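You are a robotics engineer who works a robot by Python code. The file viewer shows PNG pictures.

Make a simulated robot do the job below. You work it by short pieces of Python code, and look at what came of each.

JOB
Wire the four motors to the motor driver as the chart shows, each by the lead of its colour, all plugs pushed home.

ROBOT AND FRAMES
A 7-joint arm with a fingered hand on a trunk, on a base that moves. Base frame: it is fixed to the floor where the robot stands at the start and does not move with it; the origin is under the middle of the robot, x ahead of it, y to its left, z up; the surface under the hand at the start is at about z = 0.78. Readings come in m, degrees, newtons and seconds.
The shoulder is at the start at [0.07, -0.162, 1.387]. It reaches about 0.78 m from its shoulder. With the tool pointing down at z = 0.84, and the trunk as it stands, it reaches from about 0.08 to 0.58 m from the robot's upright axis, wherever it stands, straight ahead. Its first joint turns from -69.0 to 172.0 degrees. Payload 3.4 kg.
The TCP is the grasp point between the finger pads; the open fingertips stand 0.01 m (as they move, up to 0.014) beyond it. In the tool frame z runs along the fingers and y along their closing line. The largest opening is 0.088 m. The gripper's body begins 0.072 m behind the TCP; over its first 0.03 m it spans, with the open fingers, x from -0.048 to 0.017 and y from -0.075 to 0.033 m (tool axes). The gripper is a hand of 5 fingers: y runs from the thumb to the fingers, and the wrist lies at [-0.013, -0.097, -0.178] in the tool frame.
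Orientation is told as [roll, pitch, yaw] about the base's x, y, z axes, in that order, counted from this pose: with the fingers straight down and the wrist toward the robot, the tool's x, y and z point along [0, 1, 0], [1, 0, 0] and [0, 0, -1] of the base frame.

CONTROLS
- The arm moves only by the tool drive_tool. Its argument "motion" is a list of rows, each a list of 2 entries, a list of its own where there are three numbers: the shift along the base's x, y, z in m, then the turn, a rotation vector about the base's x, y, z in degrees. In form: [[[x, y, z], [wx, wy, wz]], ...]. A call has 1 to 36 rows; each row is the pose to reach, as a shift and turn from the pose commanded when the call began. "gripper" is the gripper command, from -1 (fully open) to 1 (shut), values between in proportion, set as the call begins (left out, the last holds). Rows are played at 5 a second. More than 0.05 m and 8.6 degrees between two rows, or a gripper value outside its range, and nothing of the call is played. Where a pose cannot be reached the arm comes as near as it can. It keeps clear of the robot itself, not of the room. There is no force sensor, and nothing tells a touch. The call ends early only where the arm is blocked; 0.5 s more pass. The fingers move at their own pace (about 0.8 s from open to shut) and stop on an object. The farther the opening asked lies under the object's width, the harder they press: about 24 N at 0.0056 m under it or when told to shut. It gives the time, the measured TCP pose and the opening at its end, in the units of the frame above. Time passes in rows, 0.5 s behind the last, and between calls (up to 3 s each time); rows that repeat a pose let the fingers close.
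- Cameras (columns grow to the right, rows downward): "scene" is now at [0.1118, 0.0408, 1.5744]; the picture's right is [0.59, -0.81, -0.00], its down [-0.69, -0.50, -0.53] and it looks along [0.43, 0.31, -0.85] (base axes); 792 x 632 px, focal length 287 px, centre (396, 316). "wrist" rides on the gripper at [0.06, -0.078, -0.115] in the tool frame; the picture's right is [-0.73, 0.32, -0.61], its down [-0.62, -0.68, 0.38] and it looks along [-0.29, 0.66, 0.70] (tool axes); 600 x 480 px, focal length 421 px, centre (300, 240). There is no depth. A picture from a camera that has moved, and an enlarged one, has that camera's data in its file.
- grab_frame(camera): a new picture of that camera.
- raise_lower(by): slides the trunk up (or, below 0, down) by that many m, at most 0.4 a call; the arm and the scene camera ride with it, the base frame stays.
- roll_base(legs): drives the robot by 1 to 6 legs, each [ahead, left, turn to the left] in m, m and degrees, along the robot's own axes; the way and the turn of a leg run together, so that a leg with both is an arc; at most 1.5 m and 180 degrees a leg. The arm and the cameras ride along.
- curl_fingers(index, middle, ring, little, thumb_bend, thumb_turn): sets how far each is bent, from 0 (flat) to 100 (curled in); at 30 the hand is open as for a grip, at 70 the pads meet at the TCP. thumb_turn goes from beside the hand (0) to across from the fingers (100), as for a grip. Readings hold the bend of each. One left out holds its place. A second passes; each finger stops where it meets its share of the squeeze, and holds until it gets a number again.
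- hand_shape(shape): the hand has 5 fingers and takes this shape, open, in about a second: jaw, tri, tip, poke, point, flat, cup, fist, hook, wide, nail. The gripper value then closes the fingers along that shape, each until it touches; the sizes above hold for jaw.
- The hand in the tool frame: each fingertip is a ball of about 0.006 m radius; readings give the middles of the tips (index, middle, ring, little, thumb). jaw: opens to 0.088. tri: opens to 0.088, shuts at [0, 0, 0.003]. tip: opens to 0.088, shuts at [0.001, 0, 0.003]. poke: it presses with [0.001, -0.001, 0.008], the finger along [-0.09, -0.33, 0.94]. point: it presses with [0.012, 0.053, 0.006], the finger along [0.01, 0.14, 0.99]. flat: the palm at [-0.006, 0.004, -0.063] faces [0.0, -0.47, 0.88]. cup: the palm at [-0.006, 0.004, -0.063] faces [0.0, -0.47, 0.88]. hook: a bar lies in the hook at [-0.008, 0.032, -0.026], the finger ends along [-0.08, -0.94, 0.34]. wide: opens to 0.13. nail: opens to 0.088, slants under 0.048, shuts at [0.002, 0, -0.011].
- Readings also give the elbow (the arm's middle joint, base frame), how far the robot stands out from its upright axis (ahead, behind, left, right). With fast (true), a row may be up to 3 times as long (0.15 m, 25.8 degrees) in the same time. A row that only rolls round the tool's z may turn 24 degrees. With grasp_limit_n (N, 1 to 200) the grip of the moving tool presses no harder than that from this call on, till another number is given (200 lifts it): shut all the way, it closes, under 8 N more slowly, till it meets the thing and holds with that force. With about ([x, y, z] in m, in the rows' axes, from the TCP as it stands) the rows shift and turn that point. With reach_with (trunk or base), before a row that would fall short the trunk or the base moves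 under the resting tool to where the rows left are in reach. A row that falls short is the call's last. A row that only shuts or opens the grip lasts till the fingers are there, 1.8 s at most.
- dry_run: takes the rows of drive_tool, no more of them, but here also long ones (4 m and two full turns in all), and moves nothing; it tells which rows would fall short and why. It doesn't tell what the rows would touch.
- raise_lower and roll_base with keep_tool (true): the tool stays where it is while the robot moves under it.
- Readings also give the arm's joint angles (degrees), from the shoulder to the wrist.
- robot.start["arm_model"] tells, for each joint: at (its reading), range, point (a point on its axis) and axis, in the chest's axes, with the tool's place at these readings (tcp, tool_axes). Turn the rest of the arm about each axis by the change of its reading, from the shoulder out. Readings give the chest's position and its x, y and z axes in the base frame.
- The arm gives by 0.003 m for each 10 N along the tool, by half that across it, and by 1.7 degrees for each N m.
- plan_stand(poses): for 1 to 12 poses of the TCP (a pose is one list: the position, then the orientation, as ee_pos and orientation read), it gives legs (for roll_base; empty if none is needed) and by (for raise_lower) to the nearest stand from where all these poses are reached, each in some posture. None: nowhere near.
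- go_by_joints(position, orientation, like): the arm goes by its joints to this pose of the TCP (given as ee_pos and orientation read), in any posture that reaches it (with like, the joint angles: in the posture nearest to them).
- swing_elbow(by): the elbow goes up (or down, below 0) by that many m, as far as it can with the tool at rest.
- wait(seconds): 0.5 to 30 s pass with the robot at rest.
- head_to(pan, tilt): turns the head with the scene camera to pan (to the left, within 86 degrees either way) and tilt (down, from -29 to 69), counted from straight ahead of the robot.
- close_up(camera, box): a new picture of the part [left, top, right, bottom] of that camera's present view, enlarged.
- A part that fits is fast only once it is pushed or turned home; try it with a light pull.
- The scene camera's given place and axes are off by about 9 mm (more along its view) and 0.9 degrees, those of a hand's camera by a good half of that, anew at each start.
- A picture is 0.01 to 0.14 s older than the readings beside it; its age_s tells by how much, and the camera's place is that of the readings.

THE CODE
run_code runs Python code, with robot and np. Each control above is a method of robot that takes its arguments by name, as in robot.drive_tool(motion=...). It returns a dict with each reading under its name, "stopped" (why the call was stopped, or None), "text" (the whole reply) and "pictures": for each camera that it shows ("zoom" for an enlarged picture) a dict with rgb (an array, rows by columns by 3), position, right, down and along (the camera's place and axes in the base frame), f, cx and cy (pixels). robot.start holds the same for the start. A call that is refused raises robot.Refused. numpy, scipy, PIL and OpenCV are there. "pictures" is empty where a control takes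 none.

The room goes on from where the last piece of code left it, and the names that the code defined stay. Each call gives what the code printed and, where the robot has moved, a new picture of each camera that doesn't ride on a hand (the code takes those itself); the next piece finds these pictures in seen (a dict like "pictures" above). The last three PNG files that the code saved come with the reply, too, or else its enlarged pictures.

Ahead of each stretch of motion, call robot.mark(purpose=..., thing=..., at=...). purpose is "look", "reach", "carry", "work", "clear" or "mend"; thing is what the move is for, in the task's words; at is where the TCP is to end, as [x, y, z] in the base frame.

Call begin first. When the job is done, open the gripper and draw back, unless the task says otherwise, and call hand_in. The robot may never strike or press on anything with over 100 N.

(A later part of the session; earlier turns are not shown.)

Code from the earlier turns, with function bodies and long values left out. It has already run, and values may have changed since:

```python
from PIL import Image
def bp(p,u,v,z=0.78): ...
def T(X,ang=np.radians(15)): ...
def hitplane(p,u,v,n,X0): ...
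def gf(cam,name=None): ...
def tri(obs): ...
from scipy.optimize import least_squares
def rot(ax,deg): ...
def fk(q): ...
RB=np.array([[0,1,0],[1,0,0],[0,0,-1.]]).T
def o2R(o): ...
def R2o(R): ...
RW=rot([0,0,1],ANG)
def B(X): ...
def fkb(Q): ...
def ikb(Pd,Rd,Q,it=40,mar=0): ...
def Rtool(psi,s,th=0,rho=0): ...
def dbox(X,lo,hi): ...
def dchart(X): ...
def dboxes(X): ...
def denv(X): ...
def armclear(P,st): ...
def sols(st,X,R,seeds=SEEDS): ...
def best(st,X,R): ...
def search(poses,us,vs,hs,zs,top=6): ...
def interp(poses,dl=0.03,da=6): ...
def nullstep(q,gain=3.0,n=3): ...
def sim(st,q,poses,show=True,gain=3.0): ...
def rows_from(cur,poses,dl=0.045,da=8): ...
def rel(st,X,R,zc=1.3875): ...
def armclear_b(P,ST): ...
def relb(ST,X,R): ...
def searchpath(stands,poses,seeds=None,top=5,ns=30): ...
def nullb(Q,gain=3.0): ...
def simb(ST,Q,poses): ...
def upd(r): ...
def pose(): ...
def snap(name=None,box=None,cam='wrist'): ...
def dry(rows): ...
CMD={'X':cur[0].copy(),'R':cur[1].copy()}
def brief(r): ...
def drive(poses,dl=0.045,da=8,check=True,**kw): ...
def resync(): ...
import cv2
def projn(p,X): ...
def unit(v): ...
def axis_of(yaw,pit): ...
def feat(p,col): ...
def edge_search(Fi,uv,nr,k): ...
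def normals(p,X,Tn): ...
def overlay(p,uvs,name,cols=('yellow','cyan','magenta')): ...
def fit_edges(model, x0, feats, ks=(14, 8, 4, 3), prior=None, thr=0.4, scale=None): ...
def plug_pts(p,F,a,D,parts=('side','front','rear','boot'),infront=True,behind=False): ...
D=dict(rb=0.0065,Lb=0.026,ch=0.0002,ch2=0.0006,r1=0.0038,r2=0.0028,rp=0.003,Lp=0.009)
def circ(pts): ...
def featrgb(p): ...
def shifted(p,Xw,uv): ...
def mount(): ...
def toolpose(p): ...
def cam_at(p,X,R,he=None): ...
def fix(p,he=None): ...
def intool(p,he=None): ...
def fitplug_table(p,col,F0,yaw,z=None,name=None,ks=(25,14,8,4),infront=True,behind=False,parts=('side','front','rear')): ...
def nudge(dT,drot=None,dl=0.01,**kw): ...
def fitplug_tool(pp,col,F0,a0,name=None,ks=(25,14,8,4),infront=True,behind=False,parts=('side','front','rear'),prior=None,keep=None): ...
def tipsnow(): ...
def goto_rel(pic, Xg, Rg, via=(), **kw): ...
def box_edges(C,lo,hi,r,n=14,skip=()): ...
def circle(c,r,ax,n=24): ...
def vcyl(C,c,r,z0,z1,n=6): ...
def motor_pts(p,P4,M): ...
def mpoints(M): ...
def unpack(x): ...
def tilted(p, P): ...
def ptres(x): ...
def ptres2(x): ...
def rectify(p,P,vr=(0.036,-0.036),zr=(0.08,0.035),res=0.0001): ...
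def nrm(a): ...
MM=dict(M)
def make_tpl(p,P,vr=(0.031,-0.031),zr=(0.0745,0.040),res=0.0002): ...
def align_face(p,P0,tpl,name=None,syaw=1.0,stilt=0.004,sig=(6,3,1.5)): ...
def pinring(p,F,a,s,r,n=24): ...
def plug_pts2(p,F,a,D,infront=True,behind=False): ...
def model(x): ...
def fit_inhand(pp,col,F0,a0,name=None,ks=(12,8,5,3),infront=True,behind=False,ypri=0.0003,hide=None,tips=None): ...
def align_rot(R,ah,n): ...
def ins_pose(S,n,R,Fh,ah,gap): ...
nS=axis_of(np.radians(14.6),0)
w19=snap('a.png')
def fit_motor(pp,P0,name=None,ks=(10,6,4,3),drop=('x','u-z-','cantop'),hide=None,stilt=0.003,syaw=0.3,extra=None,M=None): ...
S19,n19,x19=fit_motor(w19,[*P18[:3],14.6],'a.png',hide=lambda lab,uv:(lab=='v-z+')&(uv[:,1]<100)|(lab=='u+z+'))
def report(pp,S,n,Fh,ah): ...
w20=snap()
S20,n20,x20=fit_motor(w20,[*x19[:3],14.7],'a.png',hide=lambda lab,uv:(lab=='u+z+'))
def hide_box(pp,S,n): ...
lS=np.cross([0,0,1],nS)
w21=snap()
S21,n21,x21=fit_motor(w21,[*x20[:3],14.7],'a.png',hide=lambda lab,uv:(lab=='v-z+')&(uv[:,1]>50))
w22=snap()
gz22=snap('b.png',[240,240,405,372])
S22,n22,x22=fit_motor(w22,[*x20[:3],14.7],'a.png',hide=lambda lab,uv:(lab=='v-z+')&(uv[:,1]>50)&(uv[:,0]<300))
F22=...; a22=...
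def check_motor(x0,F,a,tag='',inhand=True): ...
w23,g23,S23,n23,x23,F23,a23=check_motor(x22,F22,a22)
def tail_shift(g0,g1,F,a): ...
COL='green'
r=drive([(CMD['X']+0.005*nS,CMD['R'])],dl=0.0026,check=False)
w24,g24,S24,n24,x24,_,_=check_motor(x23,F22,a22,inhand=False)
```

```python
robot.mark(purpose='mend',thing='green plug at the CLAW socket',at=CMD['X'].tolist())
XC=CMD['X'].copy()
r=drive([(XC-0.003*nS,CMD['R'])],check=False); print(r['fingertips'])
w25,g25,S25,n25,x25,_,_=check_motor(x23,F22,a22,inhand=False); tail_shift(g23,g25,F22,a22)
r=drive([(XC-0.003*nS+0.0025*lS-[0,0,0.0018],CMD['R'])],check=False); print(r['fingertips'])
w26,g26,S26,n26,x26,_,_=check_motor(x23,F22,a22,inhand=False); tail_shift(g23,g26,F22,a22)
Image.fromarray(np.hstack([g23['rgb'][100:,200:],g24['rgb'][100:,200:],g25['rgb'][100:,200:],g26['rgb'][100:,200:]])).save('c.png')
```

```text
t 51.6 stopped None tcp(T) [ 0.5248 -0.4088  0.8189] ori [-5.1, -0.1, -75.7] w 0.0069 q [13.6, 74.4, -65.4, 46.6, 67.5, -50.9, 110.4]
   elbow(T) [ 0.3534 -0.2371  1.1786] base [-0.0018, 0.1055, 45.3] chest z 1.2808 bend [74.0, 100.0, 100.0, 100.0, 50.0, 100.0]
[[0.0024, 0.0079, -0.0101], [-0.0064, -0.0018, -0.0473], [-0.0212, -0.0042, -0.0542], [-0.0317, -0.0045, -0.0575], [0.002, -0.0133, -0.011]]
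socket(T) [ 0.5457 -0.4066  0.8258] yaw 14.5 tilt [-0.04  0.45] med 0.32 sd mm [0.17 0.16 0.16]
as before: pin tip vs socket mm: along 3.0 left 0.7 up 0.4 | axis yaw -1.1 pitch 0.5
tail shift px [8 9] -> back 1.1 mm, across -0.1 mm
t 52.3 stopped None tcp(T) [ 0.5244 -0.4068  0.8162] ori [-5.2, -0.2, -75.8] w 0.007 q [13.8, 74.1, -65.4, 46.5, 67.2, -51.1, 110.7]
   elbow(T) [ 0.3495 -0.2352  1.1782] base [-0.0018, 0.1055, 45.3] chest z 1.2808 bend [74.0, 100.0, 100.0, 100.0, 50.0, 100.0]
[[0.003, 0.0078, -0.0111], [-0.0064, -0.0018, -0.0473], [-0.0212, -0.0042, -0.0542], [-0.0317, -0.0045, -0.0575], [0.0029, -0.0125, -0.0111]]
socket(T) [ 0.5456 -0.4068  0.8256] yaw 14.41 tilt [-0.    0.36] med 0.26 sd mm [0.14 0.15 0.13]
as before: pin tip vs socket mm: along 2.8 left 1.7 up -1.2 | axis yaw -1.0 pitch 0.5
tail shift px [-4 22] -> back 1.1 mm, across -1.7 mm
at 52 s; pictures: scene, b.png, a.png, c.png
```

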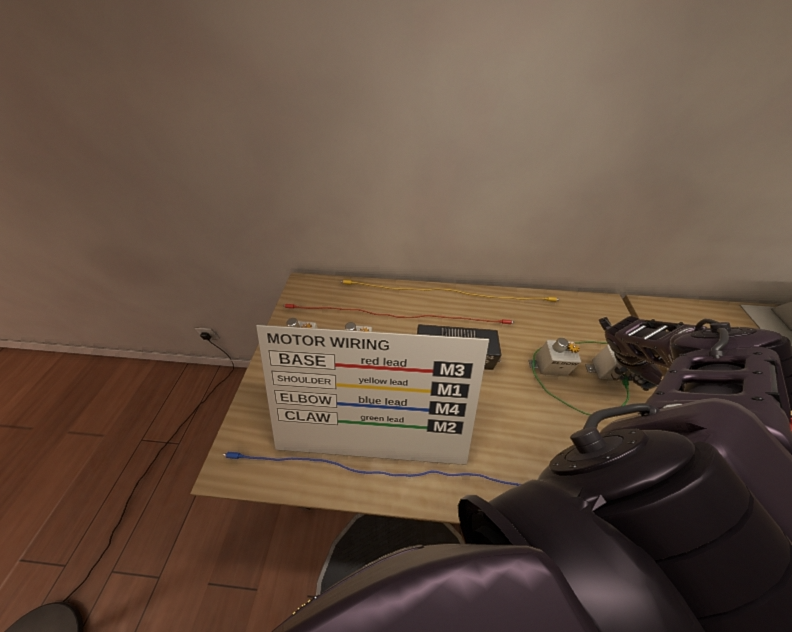

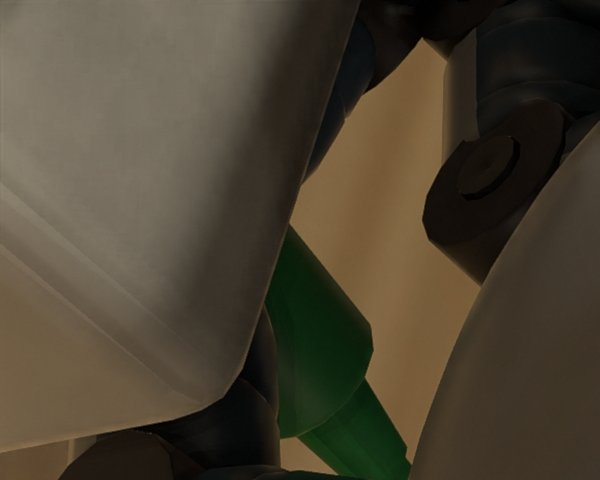

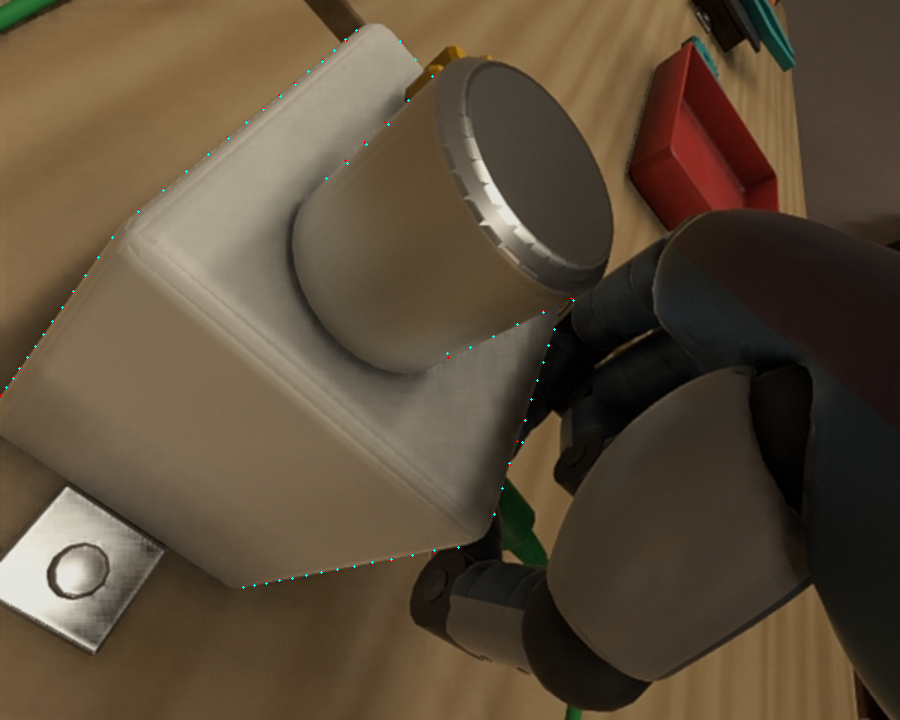

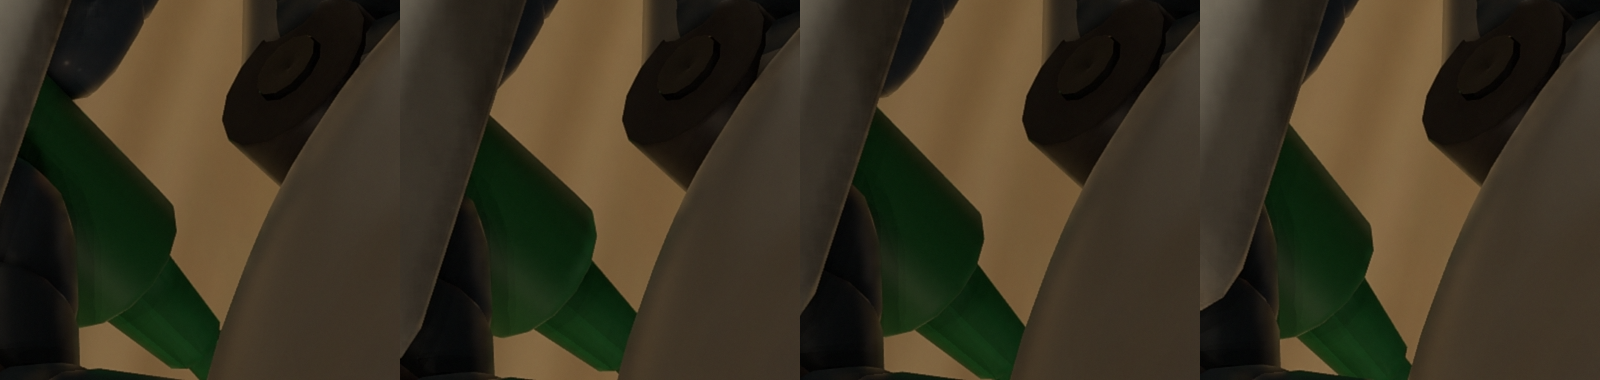

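```python
pin_t=np.array([0.0027,-0.003,-0.008])
def about(X,R,pt,axis,deg):
    c_=X+R@pt; R2=rot(axis,deg)@R; return c_-R2@pt,R2
X1=XC+0.0003*lS-[0,0,0.0002]; R1=CMD['R']
path=[(X1,R1)]+[about(X1,R1,pin_t,lS,-d_) for d_ in (4,8,12,16,20,24)]
print(R2o(path[-1][1]),T(path[-1][0]))
r=drive(path); print(r['fingertips'])
w27=snap('a.png'); g27=snap('b.png',[230,230,395,362]); s27=snap('c.png',[580,340,660,404],cam='scene')
```

```text
[ 18.8034   0.0105 -75.4082] [ 0.5314 -0.4077  0.8171]
t 54.3 stopped None tcp(T) [ 0.5308 -0.4086  0.8169] ori [18.8, 0.1, -75.5] w 0.0069 q [-0.6, 81.2, -66.9, 64.2, 36.9, -33.0, 165.0]
   elbow(T) [ 0.3315 -0.2618  1.2081] base [-0.0018, 0.1055, 45.3] chest z 1.2808 bend [74.0, 100.0, 100.0, 100.0, 50.0, 100.0]
[[0.003, 0.0078, -0.0111], [-0.0064, -0.0018, -0.0473], [-0.0212, -0.0042, -0.0542], [-0.0317, -0.0045, -0.0575], [0.0027, -0.0131, -0.0115]]
at 54 s; pictures: scene, a.png, b.png, c.png
```

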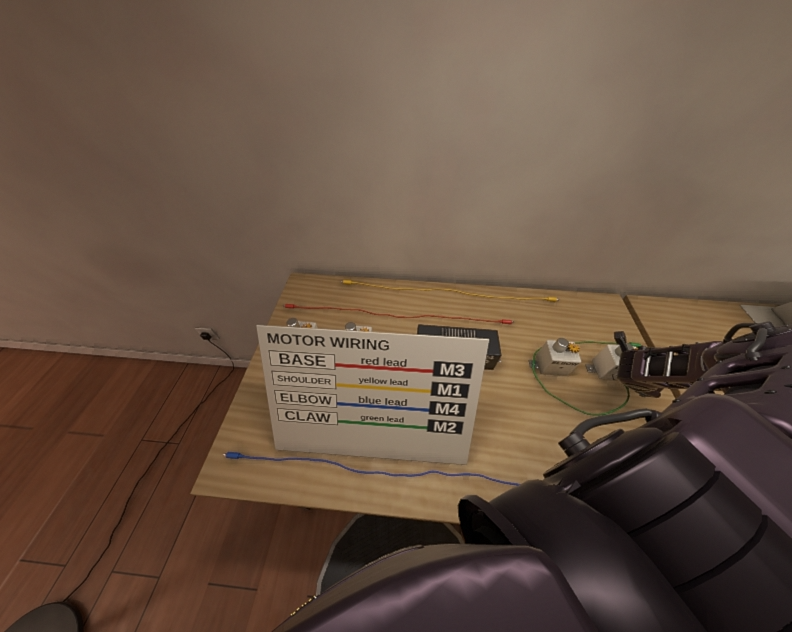

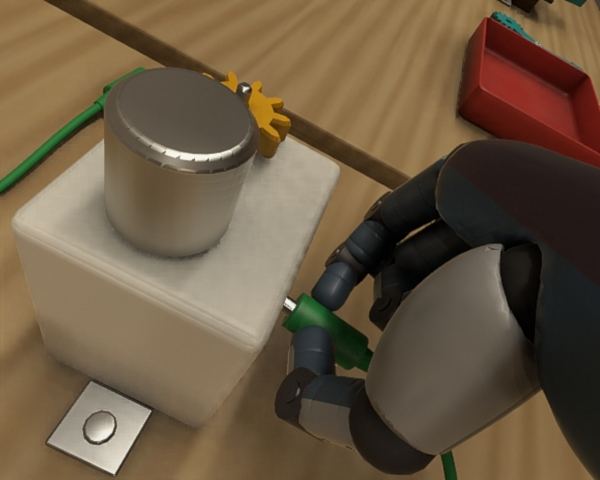

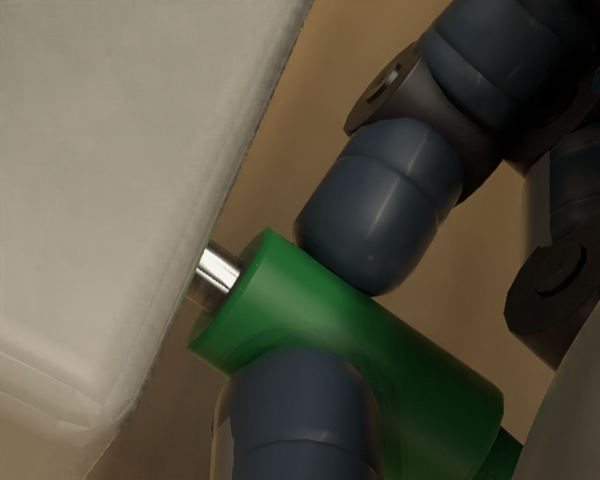

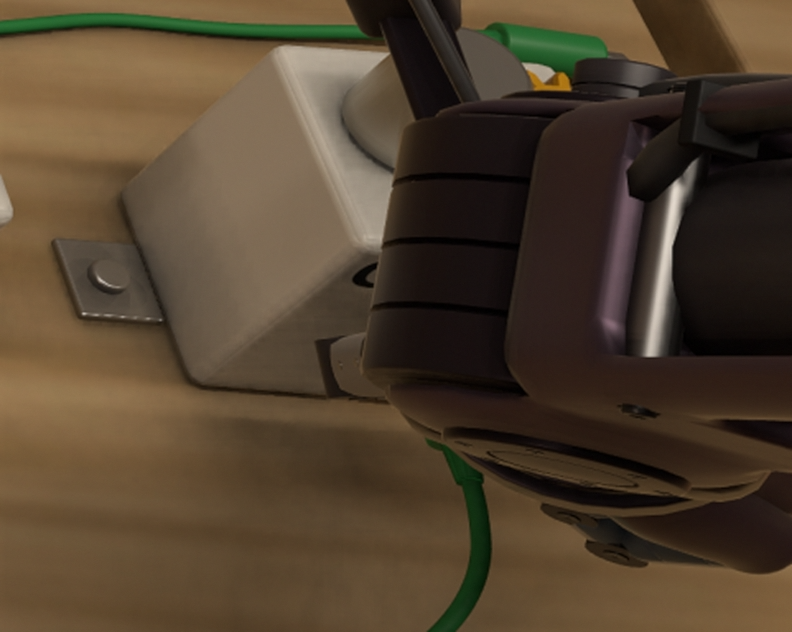

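```python
S27,n27,x27=fit_motor(w27,[*x23[:3],14.6],'a.png',hide=lambda lab,uv:np.isin(lab,['v-z+','u+z+'])&(uv[:,0]>95)&(uv[:,0]<295))
Xt,Rt=toolpose(w27); a0=Rt.T@n27; F0=Rt.T@(S27-0.006*n27-Xt); print(F0,a0)
for yp in (0.0003,0):
    F27,a27=fit_inhand(g27,'green',F0,a0,'b.png',hide=lambda lab,uv:np.isin(lab,['tip','far'])|(uv[:,0]<200)|(uv[:,0]>510),ks=(20,12,8,5,3),ypri=yp); report(w27,S27,n27,F27,a27)
```

```text
socket(T) [ 0.5454 -0.4074  0.8258] yaw 15.46 tilt [-0.52  0.11] med 0.36 sd mm [0.31 0.34 0.25]
[ 0.012  -0.0011 -0.0055] [ 0.9474 -0.0165  0.3196]
F [ 0.0094 -0.0013 -0.0026] a [0.8808 0.0367 0.472 ] yaw/pitch [  2.4 -28.2] axis at pinch - mid [-2.2078  0.9671  4.045 ] med 0.98
pin tip vs socket mm: along 1.3 left -0.2 up -5.1 | axis yaw -3.0 pitch -9.5
F [ 0.0094 -0.0013 -0.0025] a [0.8733 0.0282 0.4864] yaw/pitch [  1.9 -29.1] axis at pinch - mid [-2.2117  1.0724  3.9081] med 0.97
pin tip vs socket mm: along 1.3 left -0.2 up -5.3 | axis yaw -2.5 pitch -10.4
at 54 s; pictures: a.png, b.png
```

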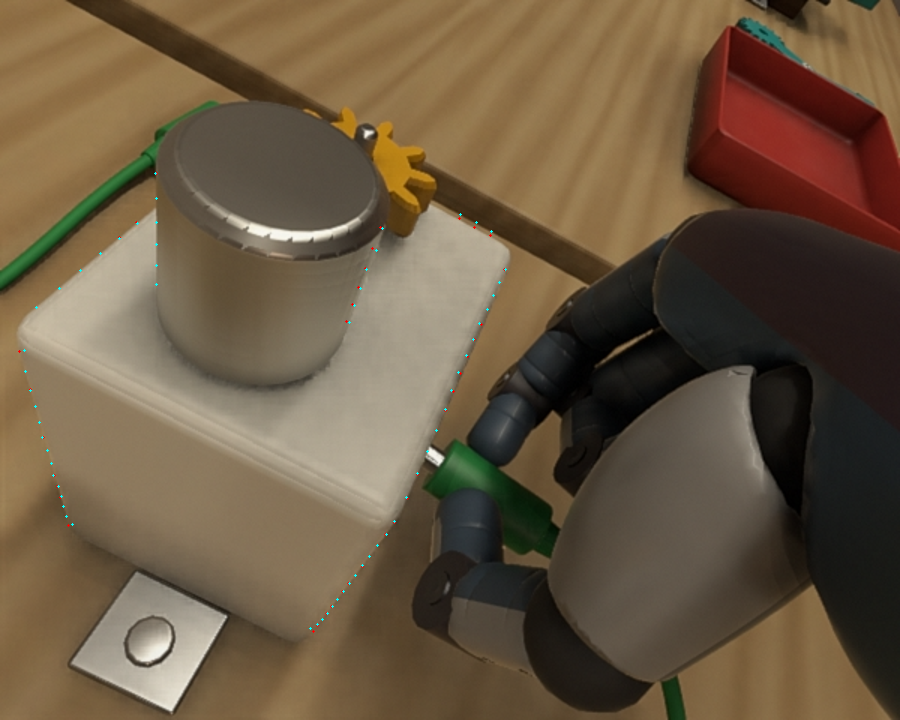

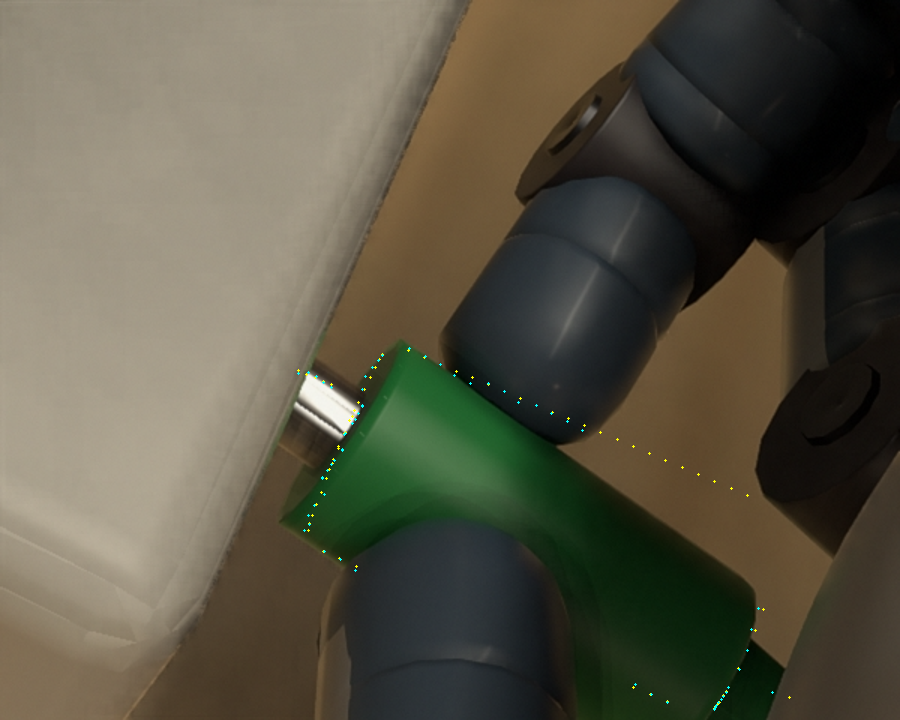

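```python
def init_from_px(pp,uvF,uvR,ymid=None):
    p=intool(pp); tp=pp['tips']; mid=0.5*(tp[0]+tp[4]); ymid=mid[1] if ymid is None else ymid
    def res(x):
        F=x[:3]; a=unit(x[3:]); c_=F+a*((mid-F)@a)
        return np.concatenate([projn(p,F)[0]-uvF,projn(p,F-D['Lb']*a)[0]-uvR,[(c_[1]-ymid)*1e4,(np.linalg.norm(x[3:])-1)*100]])
    F=hitplane(p,*uvF,[0,1,0],[0,ymid,0]); a=unit(F-hitplane(p,*uvR,[0,1,0],[0,ymid,0]))
    x=least_squares(res,[*F,*a]).x; return x[:3],unit(x[3:])
F0,a0=init_from_px(g27,(229,287),(458,447)); print(F0,a0)
for yp in (0.0003,0):
    F27,a27=fit_inhand(g27,'green',F0,a0,'b.png',hide=lambda lab,uv:np.isin(lab,['tip'])|(uv[:,0]<190)|(uv[:,0]>510),ks=(8,5,3),ypri=yp); report(w27,S27,n27,F27,a27)
```

```text
[ 0.0107 -0.0022 -0.0046] [0.9837 0.0511 0.1724]
F [ 0.0109 -0.0027 -0.005 ] a [0.9761 0.0672 0.2064] yaw/pitch [  3.9 -11.9] axis at pinch - mid [-0.8812 -0.673   4.3857] med 0.43
pin tip vs socket mm: along 2.0 left 0.9 up 0.2 | axis yaw -4.8 pitch 6.7
F [ 0.0109 -0.0027 -0.0051] a [0.9762 0.0672 0.2064] yaw/pitch [  3.9 -11.9] axis at pinch - mid [-0.8721 -0.6996  4.3523] med 0.37
pin tip vs socket mm: along 2.1 left 0.9 up 0.2 | axis yaw -4.8 pitch 6.7
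at 54 s; pictures: b.png
```

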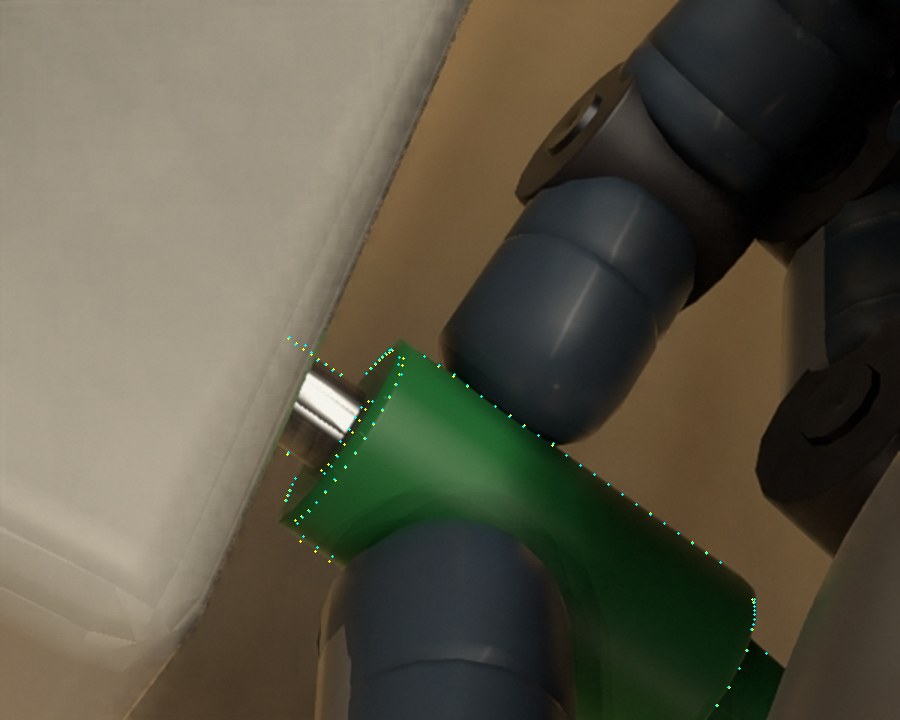

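```python
robot.mark(purpose='mend',thing='green plug: set down to grip behind its shoulder',at=B([0.49,-0.405,0.781]).tolist())
Xn,Rn=CMD['X'].copy(),CMD['R'].copy()
Rdown=RW@Rtool(0,1,8,0)
path=[(Xn-0.006*nS,Rn),(B([0.505,-0.406,0.812]),RW@Rtool(0,1,10,0)),(B([0.497,-0.405,0.79]),Rdown),(B([0.497,-0.405,0.7815]),Rdown)]
r=drive(path,dl=0.012,da=4); print(r['fingertips'])
w28=snap('a.png'); g28=snap('b.png',[230,230,395,362])
```

```text
t 56.0 stopped None tcp(T) [ 0.4955 -0.4059  0.7812] ori [8.0, 0.1, -75.1] w 0.0056 q [1.1, 76.1, -68.0, 58.1, 49.8, -35.2, 145.7]
   elbow(T) [ 0.3304 -0.247   1.1811] base [-0.0018, 0.1055, 45.3] chest z 1.2808 bend [74.0, 100.0, 100.0, 100.0, 50.0, 100.0]
[[0.0029, 0.0077, -0.0104], [-0.0064, -0.0018, -0.0473], [-0.0212, -0.0042, -0.0542], [-0.0317, -0.0045, -0.0575], [0.0027, -0.0131, -0.0115]]
at 57 s; pictures: scene, a.png, b.png
```

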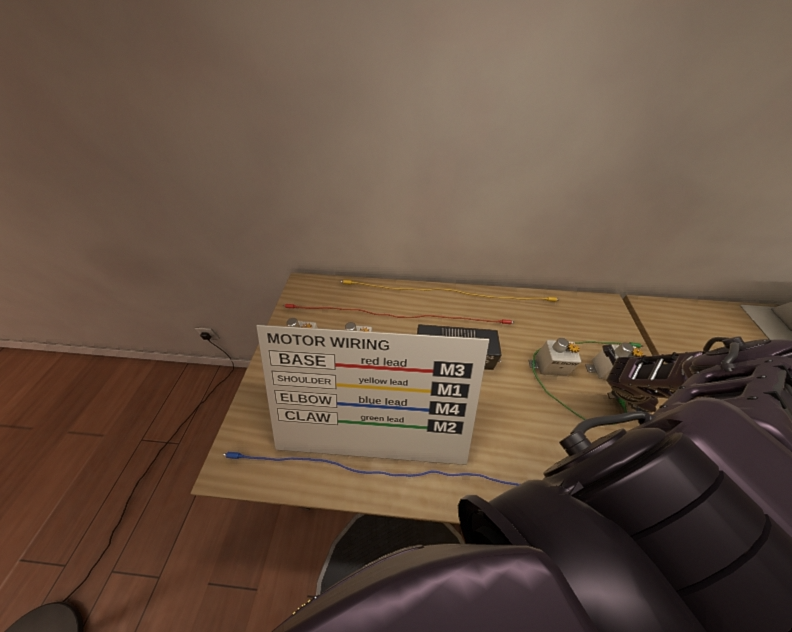

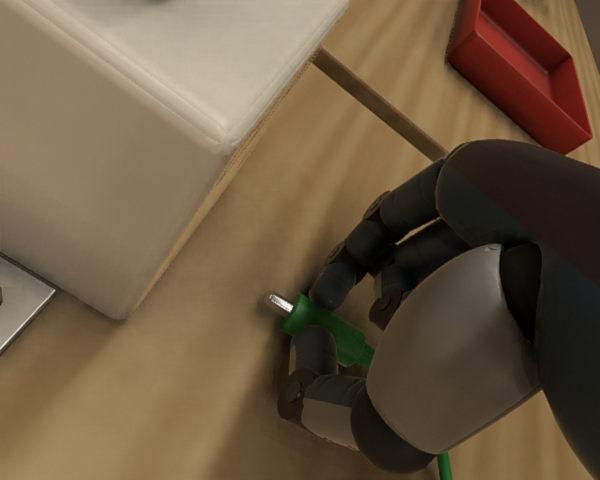

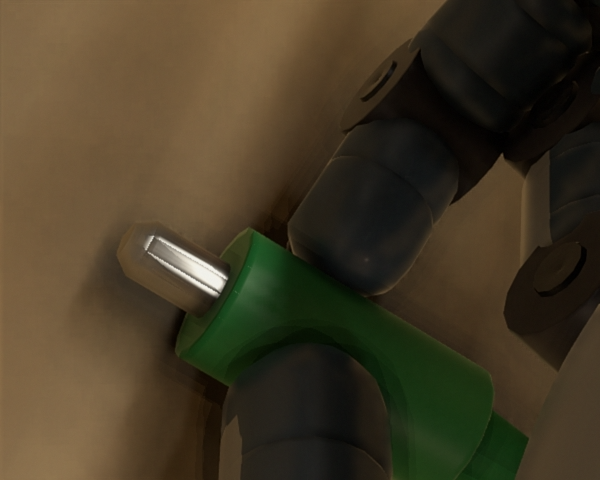

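```python
r=drive([(CMD['X']+[0,0,-0.001],CMD['R']),(CMD['X']+[0,0,-0.0011],CMD['R'])],check=False,gripper=1-2*0.024/0.088); print(r['fingertips'])
g29=snap('b.png',[230,230,395,362])
p=fix(g29)
def fit_table(pp,col,uvF,uvR,name=None,z=0.7868,infront=True,behind=False,hide=None,ks=(10,6,4,3),freez=False):
    p=fix(pp) if pp.get('cam')=='wrist' else pp
    F=bp(p,*uvF,z); a=F-bp(p,*uvR,z); yw=np.arctan2(a[1],a[0]); x0=[*F,yw]
    X,Tn,lab=plug_pts2(p,F,axis_of(yw,0),D,infront,behind); m=np.ones(len(X),bool) if hide is None else ~hide(lab,projn(p,X))
    def model(x):
        X,Tn,lab=plug_pts2(p,x[:3],axis_of(x[3],0),D,infront,behind); return [(p,X[m],Tn[m])]
    x,obs,s=fit_edges(model,x0,[featrgb(p)],ks=ks,prior=lambda x:np.array([(x[2]-z)/(0.01 if freez else 0.0002)]),thr=0.25)
    if name: overlay(p,[projn(p,model(x)[0][1]),obs[0][0][obs[0][2]]],name)
    print('F(T)',T(x[:3]),'yaw(base)',np.degrees(x[3]).round(1),'med',np.median(abs(s.fun)).round(2))
    return x[:3],axis_of(x[3],0)
```

```text
t 57.4 stopped None tcp(T) [ 0.4961 -0.4064  0.7802] ori [8.0, 0.1, -75.1] w 0.022 q [1.1, 75.9, -68.0, 57.9, 49.6, -35.2, 145.9]
   elbow(T) [ 0.3311 -0.2511  1.1792] base [-0.0018, 0.1055, 45.3] chest z 1.2808 bend [71.0, 98.0, 100.0, 100.0, 50.0, 100.0]
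[[0.0023, 0.0162, -0.0097], [-0.007, -0.004, -0.0467], [-0.0212, -0.0042, -0.0542], [-0.0317, -0.0045, -0.0575], [0.0005, -0.0192, -0.011]]
at 58 s; pictures: scene, b.png
```

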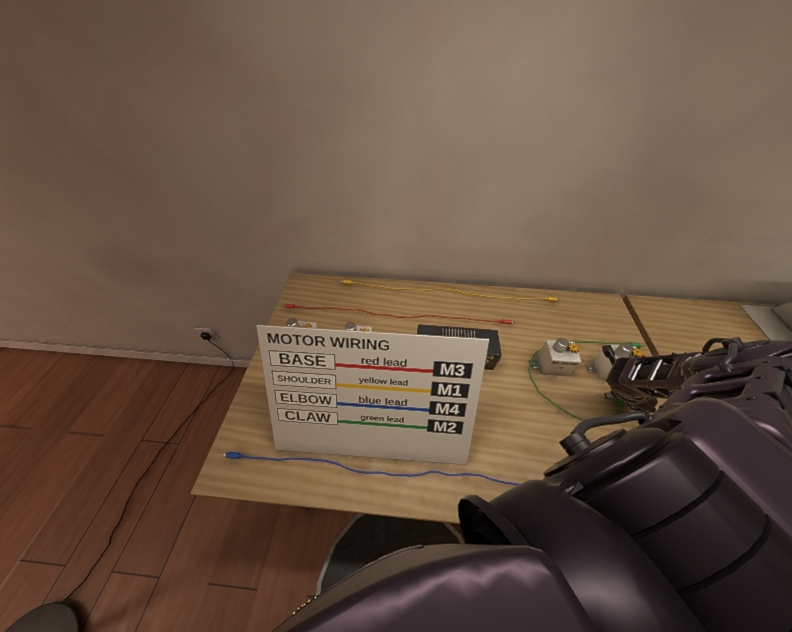

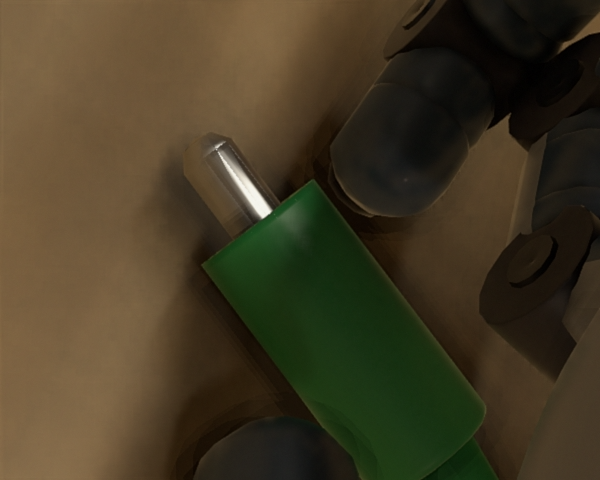

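```python
g29b=snap('b.png',[250,250,410,378]); w29=snap('c.png')
F29,a29=fit_table(g29,'green',(259,222),(425,452),'a.png',infront=False,hide=lambda lab,uv:(uv[:,1]>410)&(uv[:,0]<400),freez=True)
Xt,Rt=toolpose(g29); print(Rt.T@(F29-Xt),Rt.T@a29)
```

```text
F(T) [ 0.5061 -0.4102  0.7873] yaw(base) -8.8 med 0.47
[ 0.0118  0.0044 -0.0063] [0.9071 0.4014 0.1265]
at 58 s; pictures: b.png, c.png, a.png
```

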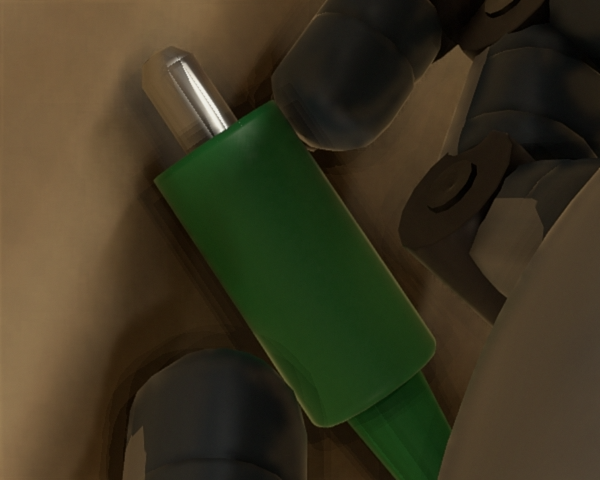

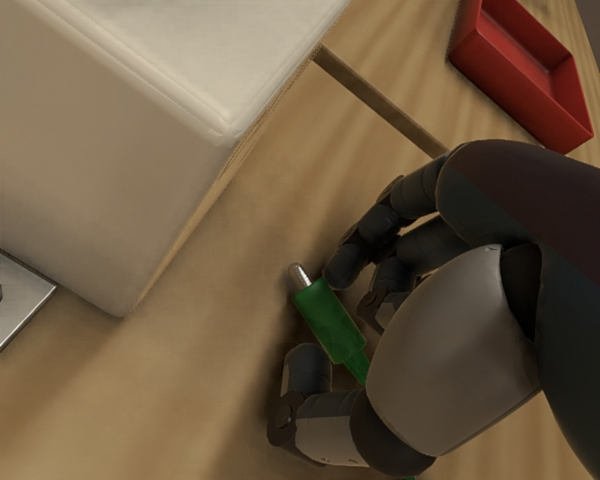

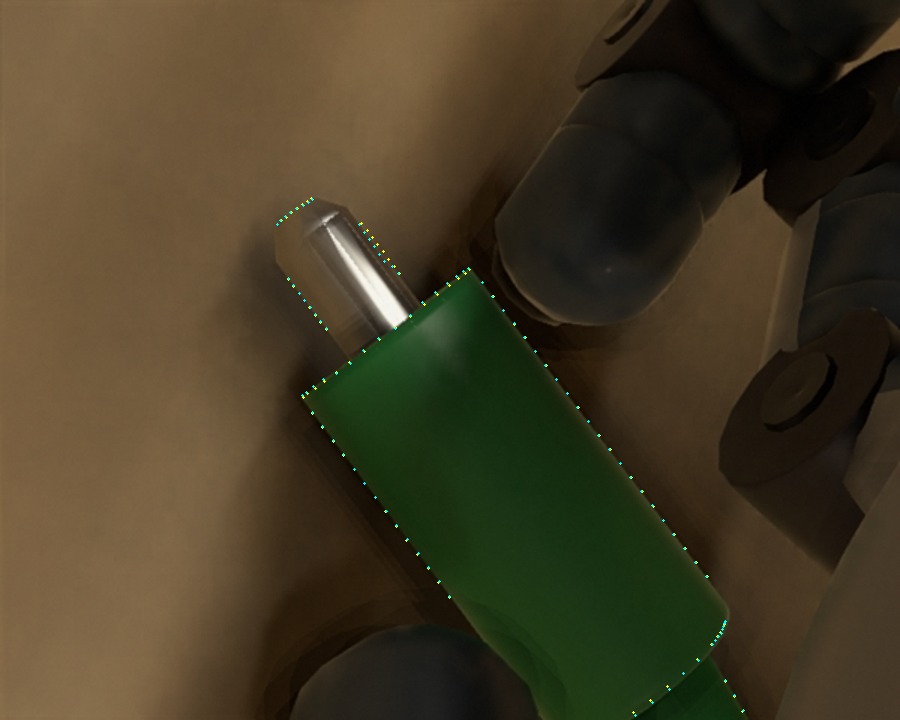

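```python
F29,a29=fit_table(g29b,'green',(214,139),(375,385),None,infront=False,hide=lambda lab,uv:(uv[:,1]>345)&(uv[:,0]<310))
yw=np.degrees(np.arctan2(a29[1],a29[0])); Rg=rot([0,0,1],yw+10-90)@RB
PIN=np.array([0.0015,-0.0015,0])
G=F29-0.0315*a29-Rg@PIN; G[2]=0.7785
Xt,Rt=toolpose(g29b); print(T(Xt),T(G))
r=goto_rel(g29b,G,Rg,dl=0.008,da=5); print(r['fingertips'])
w30=snap('a.png'); g30=snap('b.png',[200,200,400,360])
```

```text
F(T) [ 0.5048 -0.4123  0.7882] yaw(base) -13.4 med 0.39
[ 0.4954 -0.4058  0.7796] [ 0.4752 -0.3983  0.7785]
t 59.6 stopped None tcp(T) [ 0.4743 -0.399   0.7796] ori [-0.2, 0.1, -93.1] w 0.0241 q [6.5, 72.1, -64.6, 49.9, 69.4, -51.7, 132.5]
   elbow(T) [ 0.3385 -0.2399  1.1645] base [-0.0018, 0.1055, 45.3] chest z 1.2808 bend [70.0, 93.0, 95.0, 96.0, 50.0, 100.0]
[[0.0013, 0.0176, -0.0103], [-0.0072, -0.0026, -0.0401], [-0.0202, -0.0056, -0.0474], [-0.031, -0.0062, -0.0519], [0.0005, -0.0192, -0.011]]
at 60 s; pictures: scene, a.png, b.png
```

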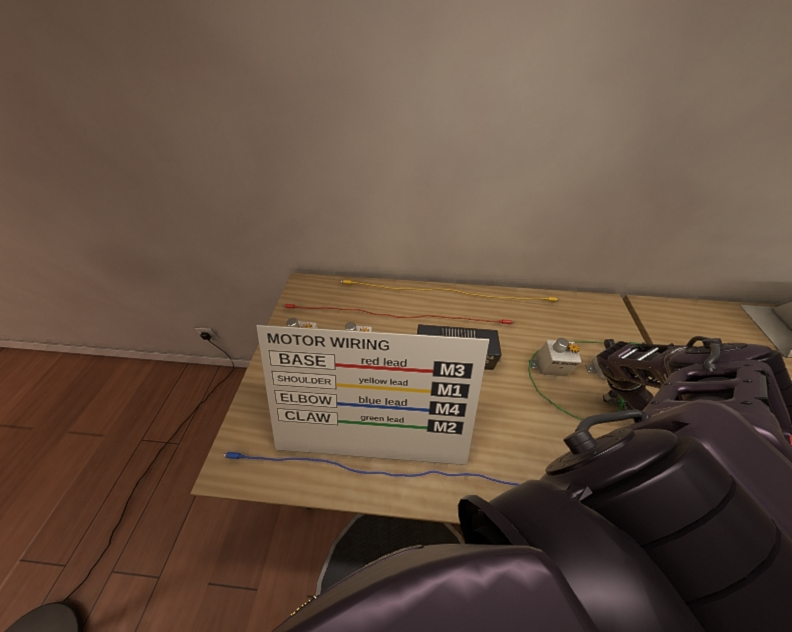

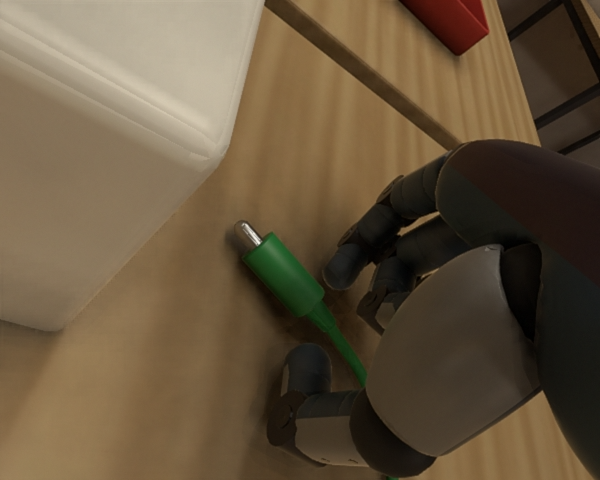

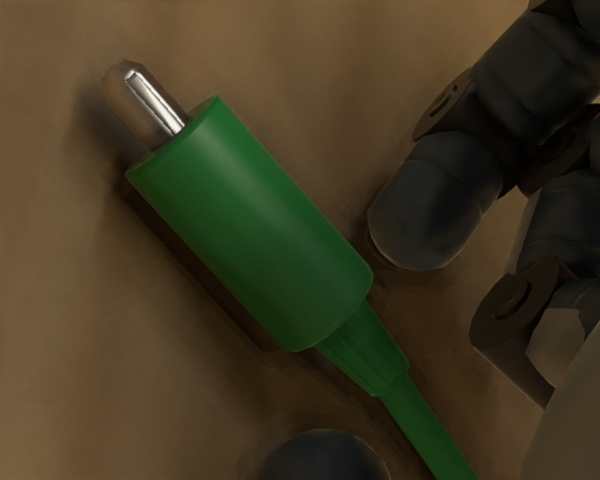

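```python
g30=snap('b.png',[200,200,400,360])
F30,a30=fit_table(g30,'green',(170,134),(335,306),'a.png',freez=True)
Xt,Rt=toolpose(g30); print(Rt.T@(F30-Xt),Rt.T@a30,Rt.T@(F30-0.026*a30-Xt))
p=fix(g30); print([(bp(p,*uv,0.7868)-F30)@a30 for uv in [(392,378)]], np.linalg.norm(bp(p,405,372,0.786)-bp(p,380,398,0.786)))
```

```text
F(T) [ 0.5034 -0.4139  0.7877] yaw(base) -14.2 med 0.55
[ 0.0332  0.0056 -0.0087] [ 0.9815  0.1917 -0.0018] [ 0.0077  0.0006 -0.0087]
[np.float64(-0.03667729750244949)] 0.0053104574711951725
at 60 s; pictures: b.png, a.png
```

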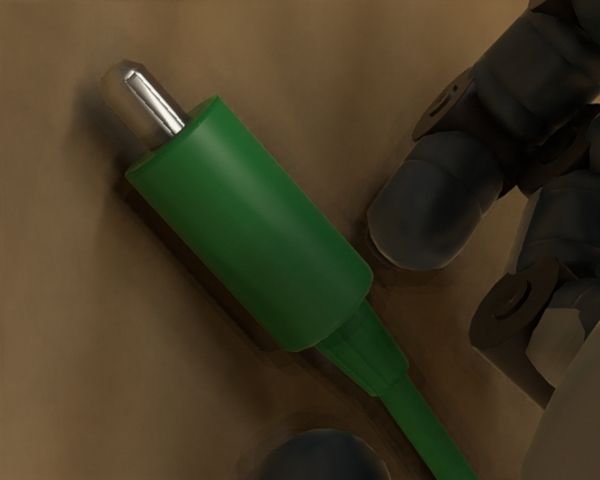

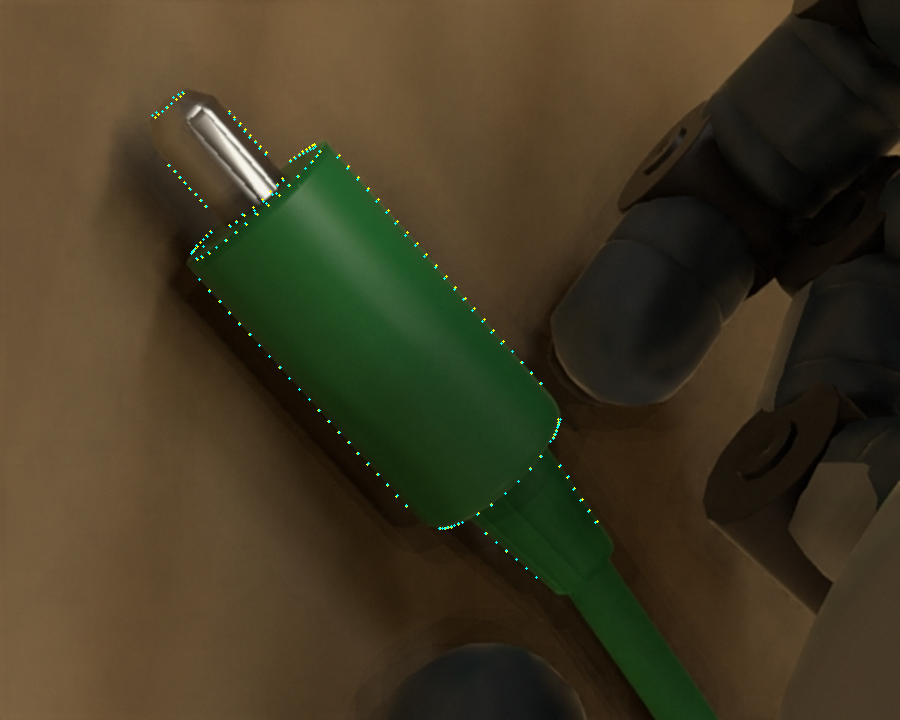

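```python
yw=np.degrees(np.arctan2(a30[1],a30[0])); Rg=rot([0,0,1],yw+1-90)@RB
G=F30-0.031*a30-Rg@np.array([0.002,-0.002,0]); G[2]=Xt[2]-0.0028
r=goto_rel(g30,G,Rg,dl=0.008,da=5); print(r['fingertips'])
r=upd(robot.drive_tool(motion=[[[0,0,0],[0,0,0]]]*5,gripper=1,grasp_limit_n=5)); brief(r); print(r['fingertips'])
g31=snap('b.png',[200,220,400,380])
```

```text
t 60.5 stopped None tcp(T) [ 0.4746 -0.3997  0.7755] ori [-0.1, -0.1, -103.1] w 0.0241 q [10.2, 67.1, -62.0, 38.8, 73.9, -57.8, 129.3]
   elbow(T) [ 0.3462 -0.2233  1.1386] base [-0.0018, 0.1055, 45.3] chest z 1.2808 bend [70.0, 93.0, 95.0, 96.0, 50.0, 100.0]
[[0.0013, 0.0176, -0.0103], [-0.0072, -0.0026, -0.0401], [-0.0202, -0.0056, -0.0474], [-0.031, -0.0062, -0.0519], [0.0005, -0.0192, -0.011]]
t 62.9 stopped None tcp(T) [ 0.4747 -0.3997  0.7755] ori [-0.1, -0.1, -103.0] w 0.0 q [10.2, 67.1, -62.1, 38.9, 73.8, -57.8, 129.5]
   elbow(T) [ 0.3462 -0.2233  1.1386] base [-0.0018, 0.1055, 45.3] chest z 1.2808 bend [76.0, 99.0, 99.0, 100.0, 50.0, 100.0]
[[0.0034, 0.0014, -0.011], [-0.0069, -0.0031, -0.0477], [-0.0208, -0.0062, -0.0516], [-0.0302, -0.0058, -0.0568], [0.0012, -0.0115, -0.0112]]
at 63 s; pictures: scene, b.png
```

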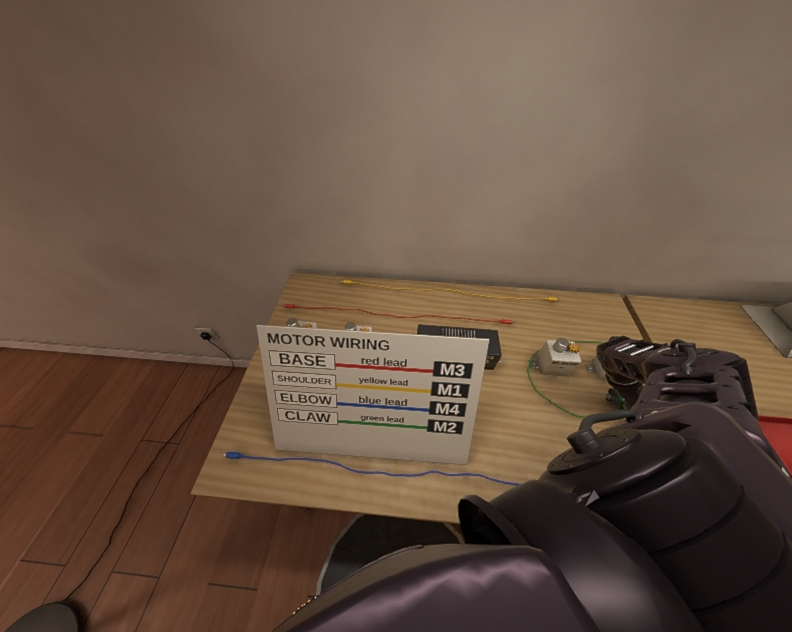

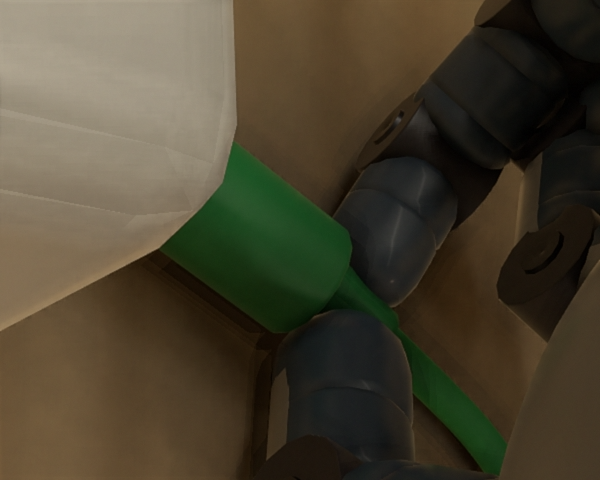

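```python
robot.mark(purpose='carry',thing='green plug to the CLAW socket',at=B([0.49,-0.409,0.815]).tolist())
Xn,Rn=CMD['X'].copy(),CMD['R'].copy()
r=drive([(Xn+[0,0,0.008],Rn),(Xn+[0,0,0.016],rot([0,0,1],5)@Rn),(B([0.476,-0.404,0.806]),rot([0,0,1],20)@Rn),(B([0.478,-0.409,0.816]),rot([0,0,1],27.5)@Rn)],dl=0.01,da=6); print(r['fingertips'])
w32=snap('a.png'); g32=snap('b.png',[200,220,400,380])
```

```text
t 64.7 stopped None tcp(T) [ 0.4766 -0.4099  0.8159] ori [0.0, -0.1, -75.7] w 0.0 q [-0.9, 83.4, -66.4, 66.2, 59.7, -41.2, 135.8]
   elbow(T) [ 0.3352 -0.2594  1.2186] base [-0.0018, 0.1055, 45.3] chest z 1.2808 bend [76.0, 99.0, 100.0, 100.0, 50.0, 100.0]
[[0.0034, 0.0014, -0.011], [-0.0069, -0.0031, -0.0477], [-0.0207, -0.0053, -0.0531], [-0.0301, -0.0051, -0.0577], [0.0012, -0.0115, -0.0112]]
at 65 s; pictures: scene, a.png, b.png
```

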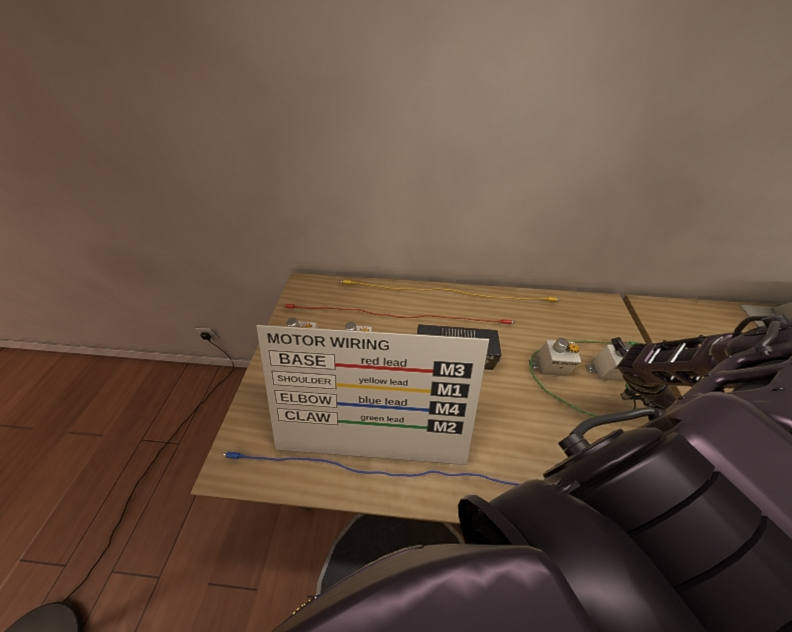

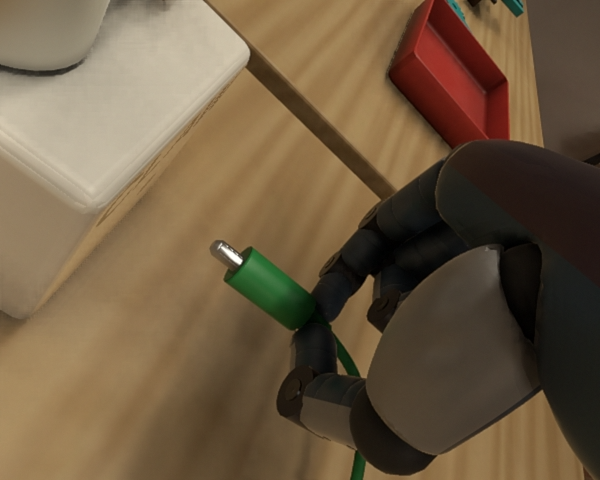

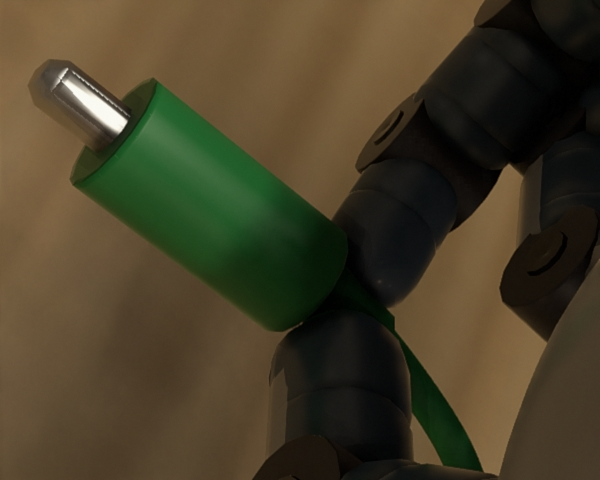

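```python
g32=snap('b.png',[190,220,360,356]); w32=snap()
F0,a0=init_from_px(g32,(171,153),(400,330)); print(F0,a0)
for yp in (0,0.0003):
    F32,a32=fit_inhand(g32,'green',F0,a0,'b.png',hide=lambda lab,uv:np.isin(lab,['boot+','boot-','rear0']),ks=(14,8,5,3),ypri=yp)
S32,n32,x32=fit_motor(w32,[*x23[:3],14.6],'a.png',drop=('x','cantop'),hide=lambda lab,uv:(lab=='u+z+')|(lab=='sock'))
report(w32,S32,n32,F32,a32)
Sm=np.mean([S19,S20,S22,S23,S24,S25,S26,S27],0); print(T(Sm)); report(w32,Sm,nS,F32,a32)
```

```text
[ 0.0356 -0.0054 -0.0101] [ 0.9999 -0.01    0.0069]
F [ 0.0354 -0.0047 -0.0088] a [ 0.9999 -0.0122 -0.0005] yaw/pitch [-0.7  0. ] axis at pinch - mid [0.0103 0.7611 2.2744] med 0.47
F [ 0.0356 -0.0053 -0.0098] a [ 1.     -0.0043  0.0037] yaw/pitch [-0.2 -0.2] axis at pinch - mid [-0.0052 -0.1515  1.2152] med 0.59
socket(T) [ 0.5458 -0.409   0.8245] yaw 14.64 tilt [ 0.01 -0.03] med 0.28 sd mm [0.25 0.69 0.47]
pin tip vs socket mm: along -25.3 left 4.6 up 1.4 | axis yaw -0.2 pitch -0.2
[ 0.5451 -0.4069  0.8256]
pin tip vs socket mm: along -24.5 left 2.4 up 0.4 | axis yaw -0.1 pitch -0.2
at 65 s; pictures: b.png, a.png
```

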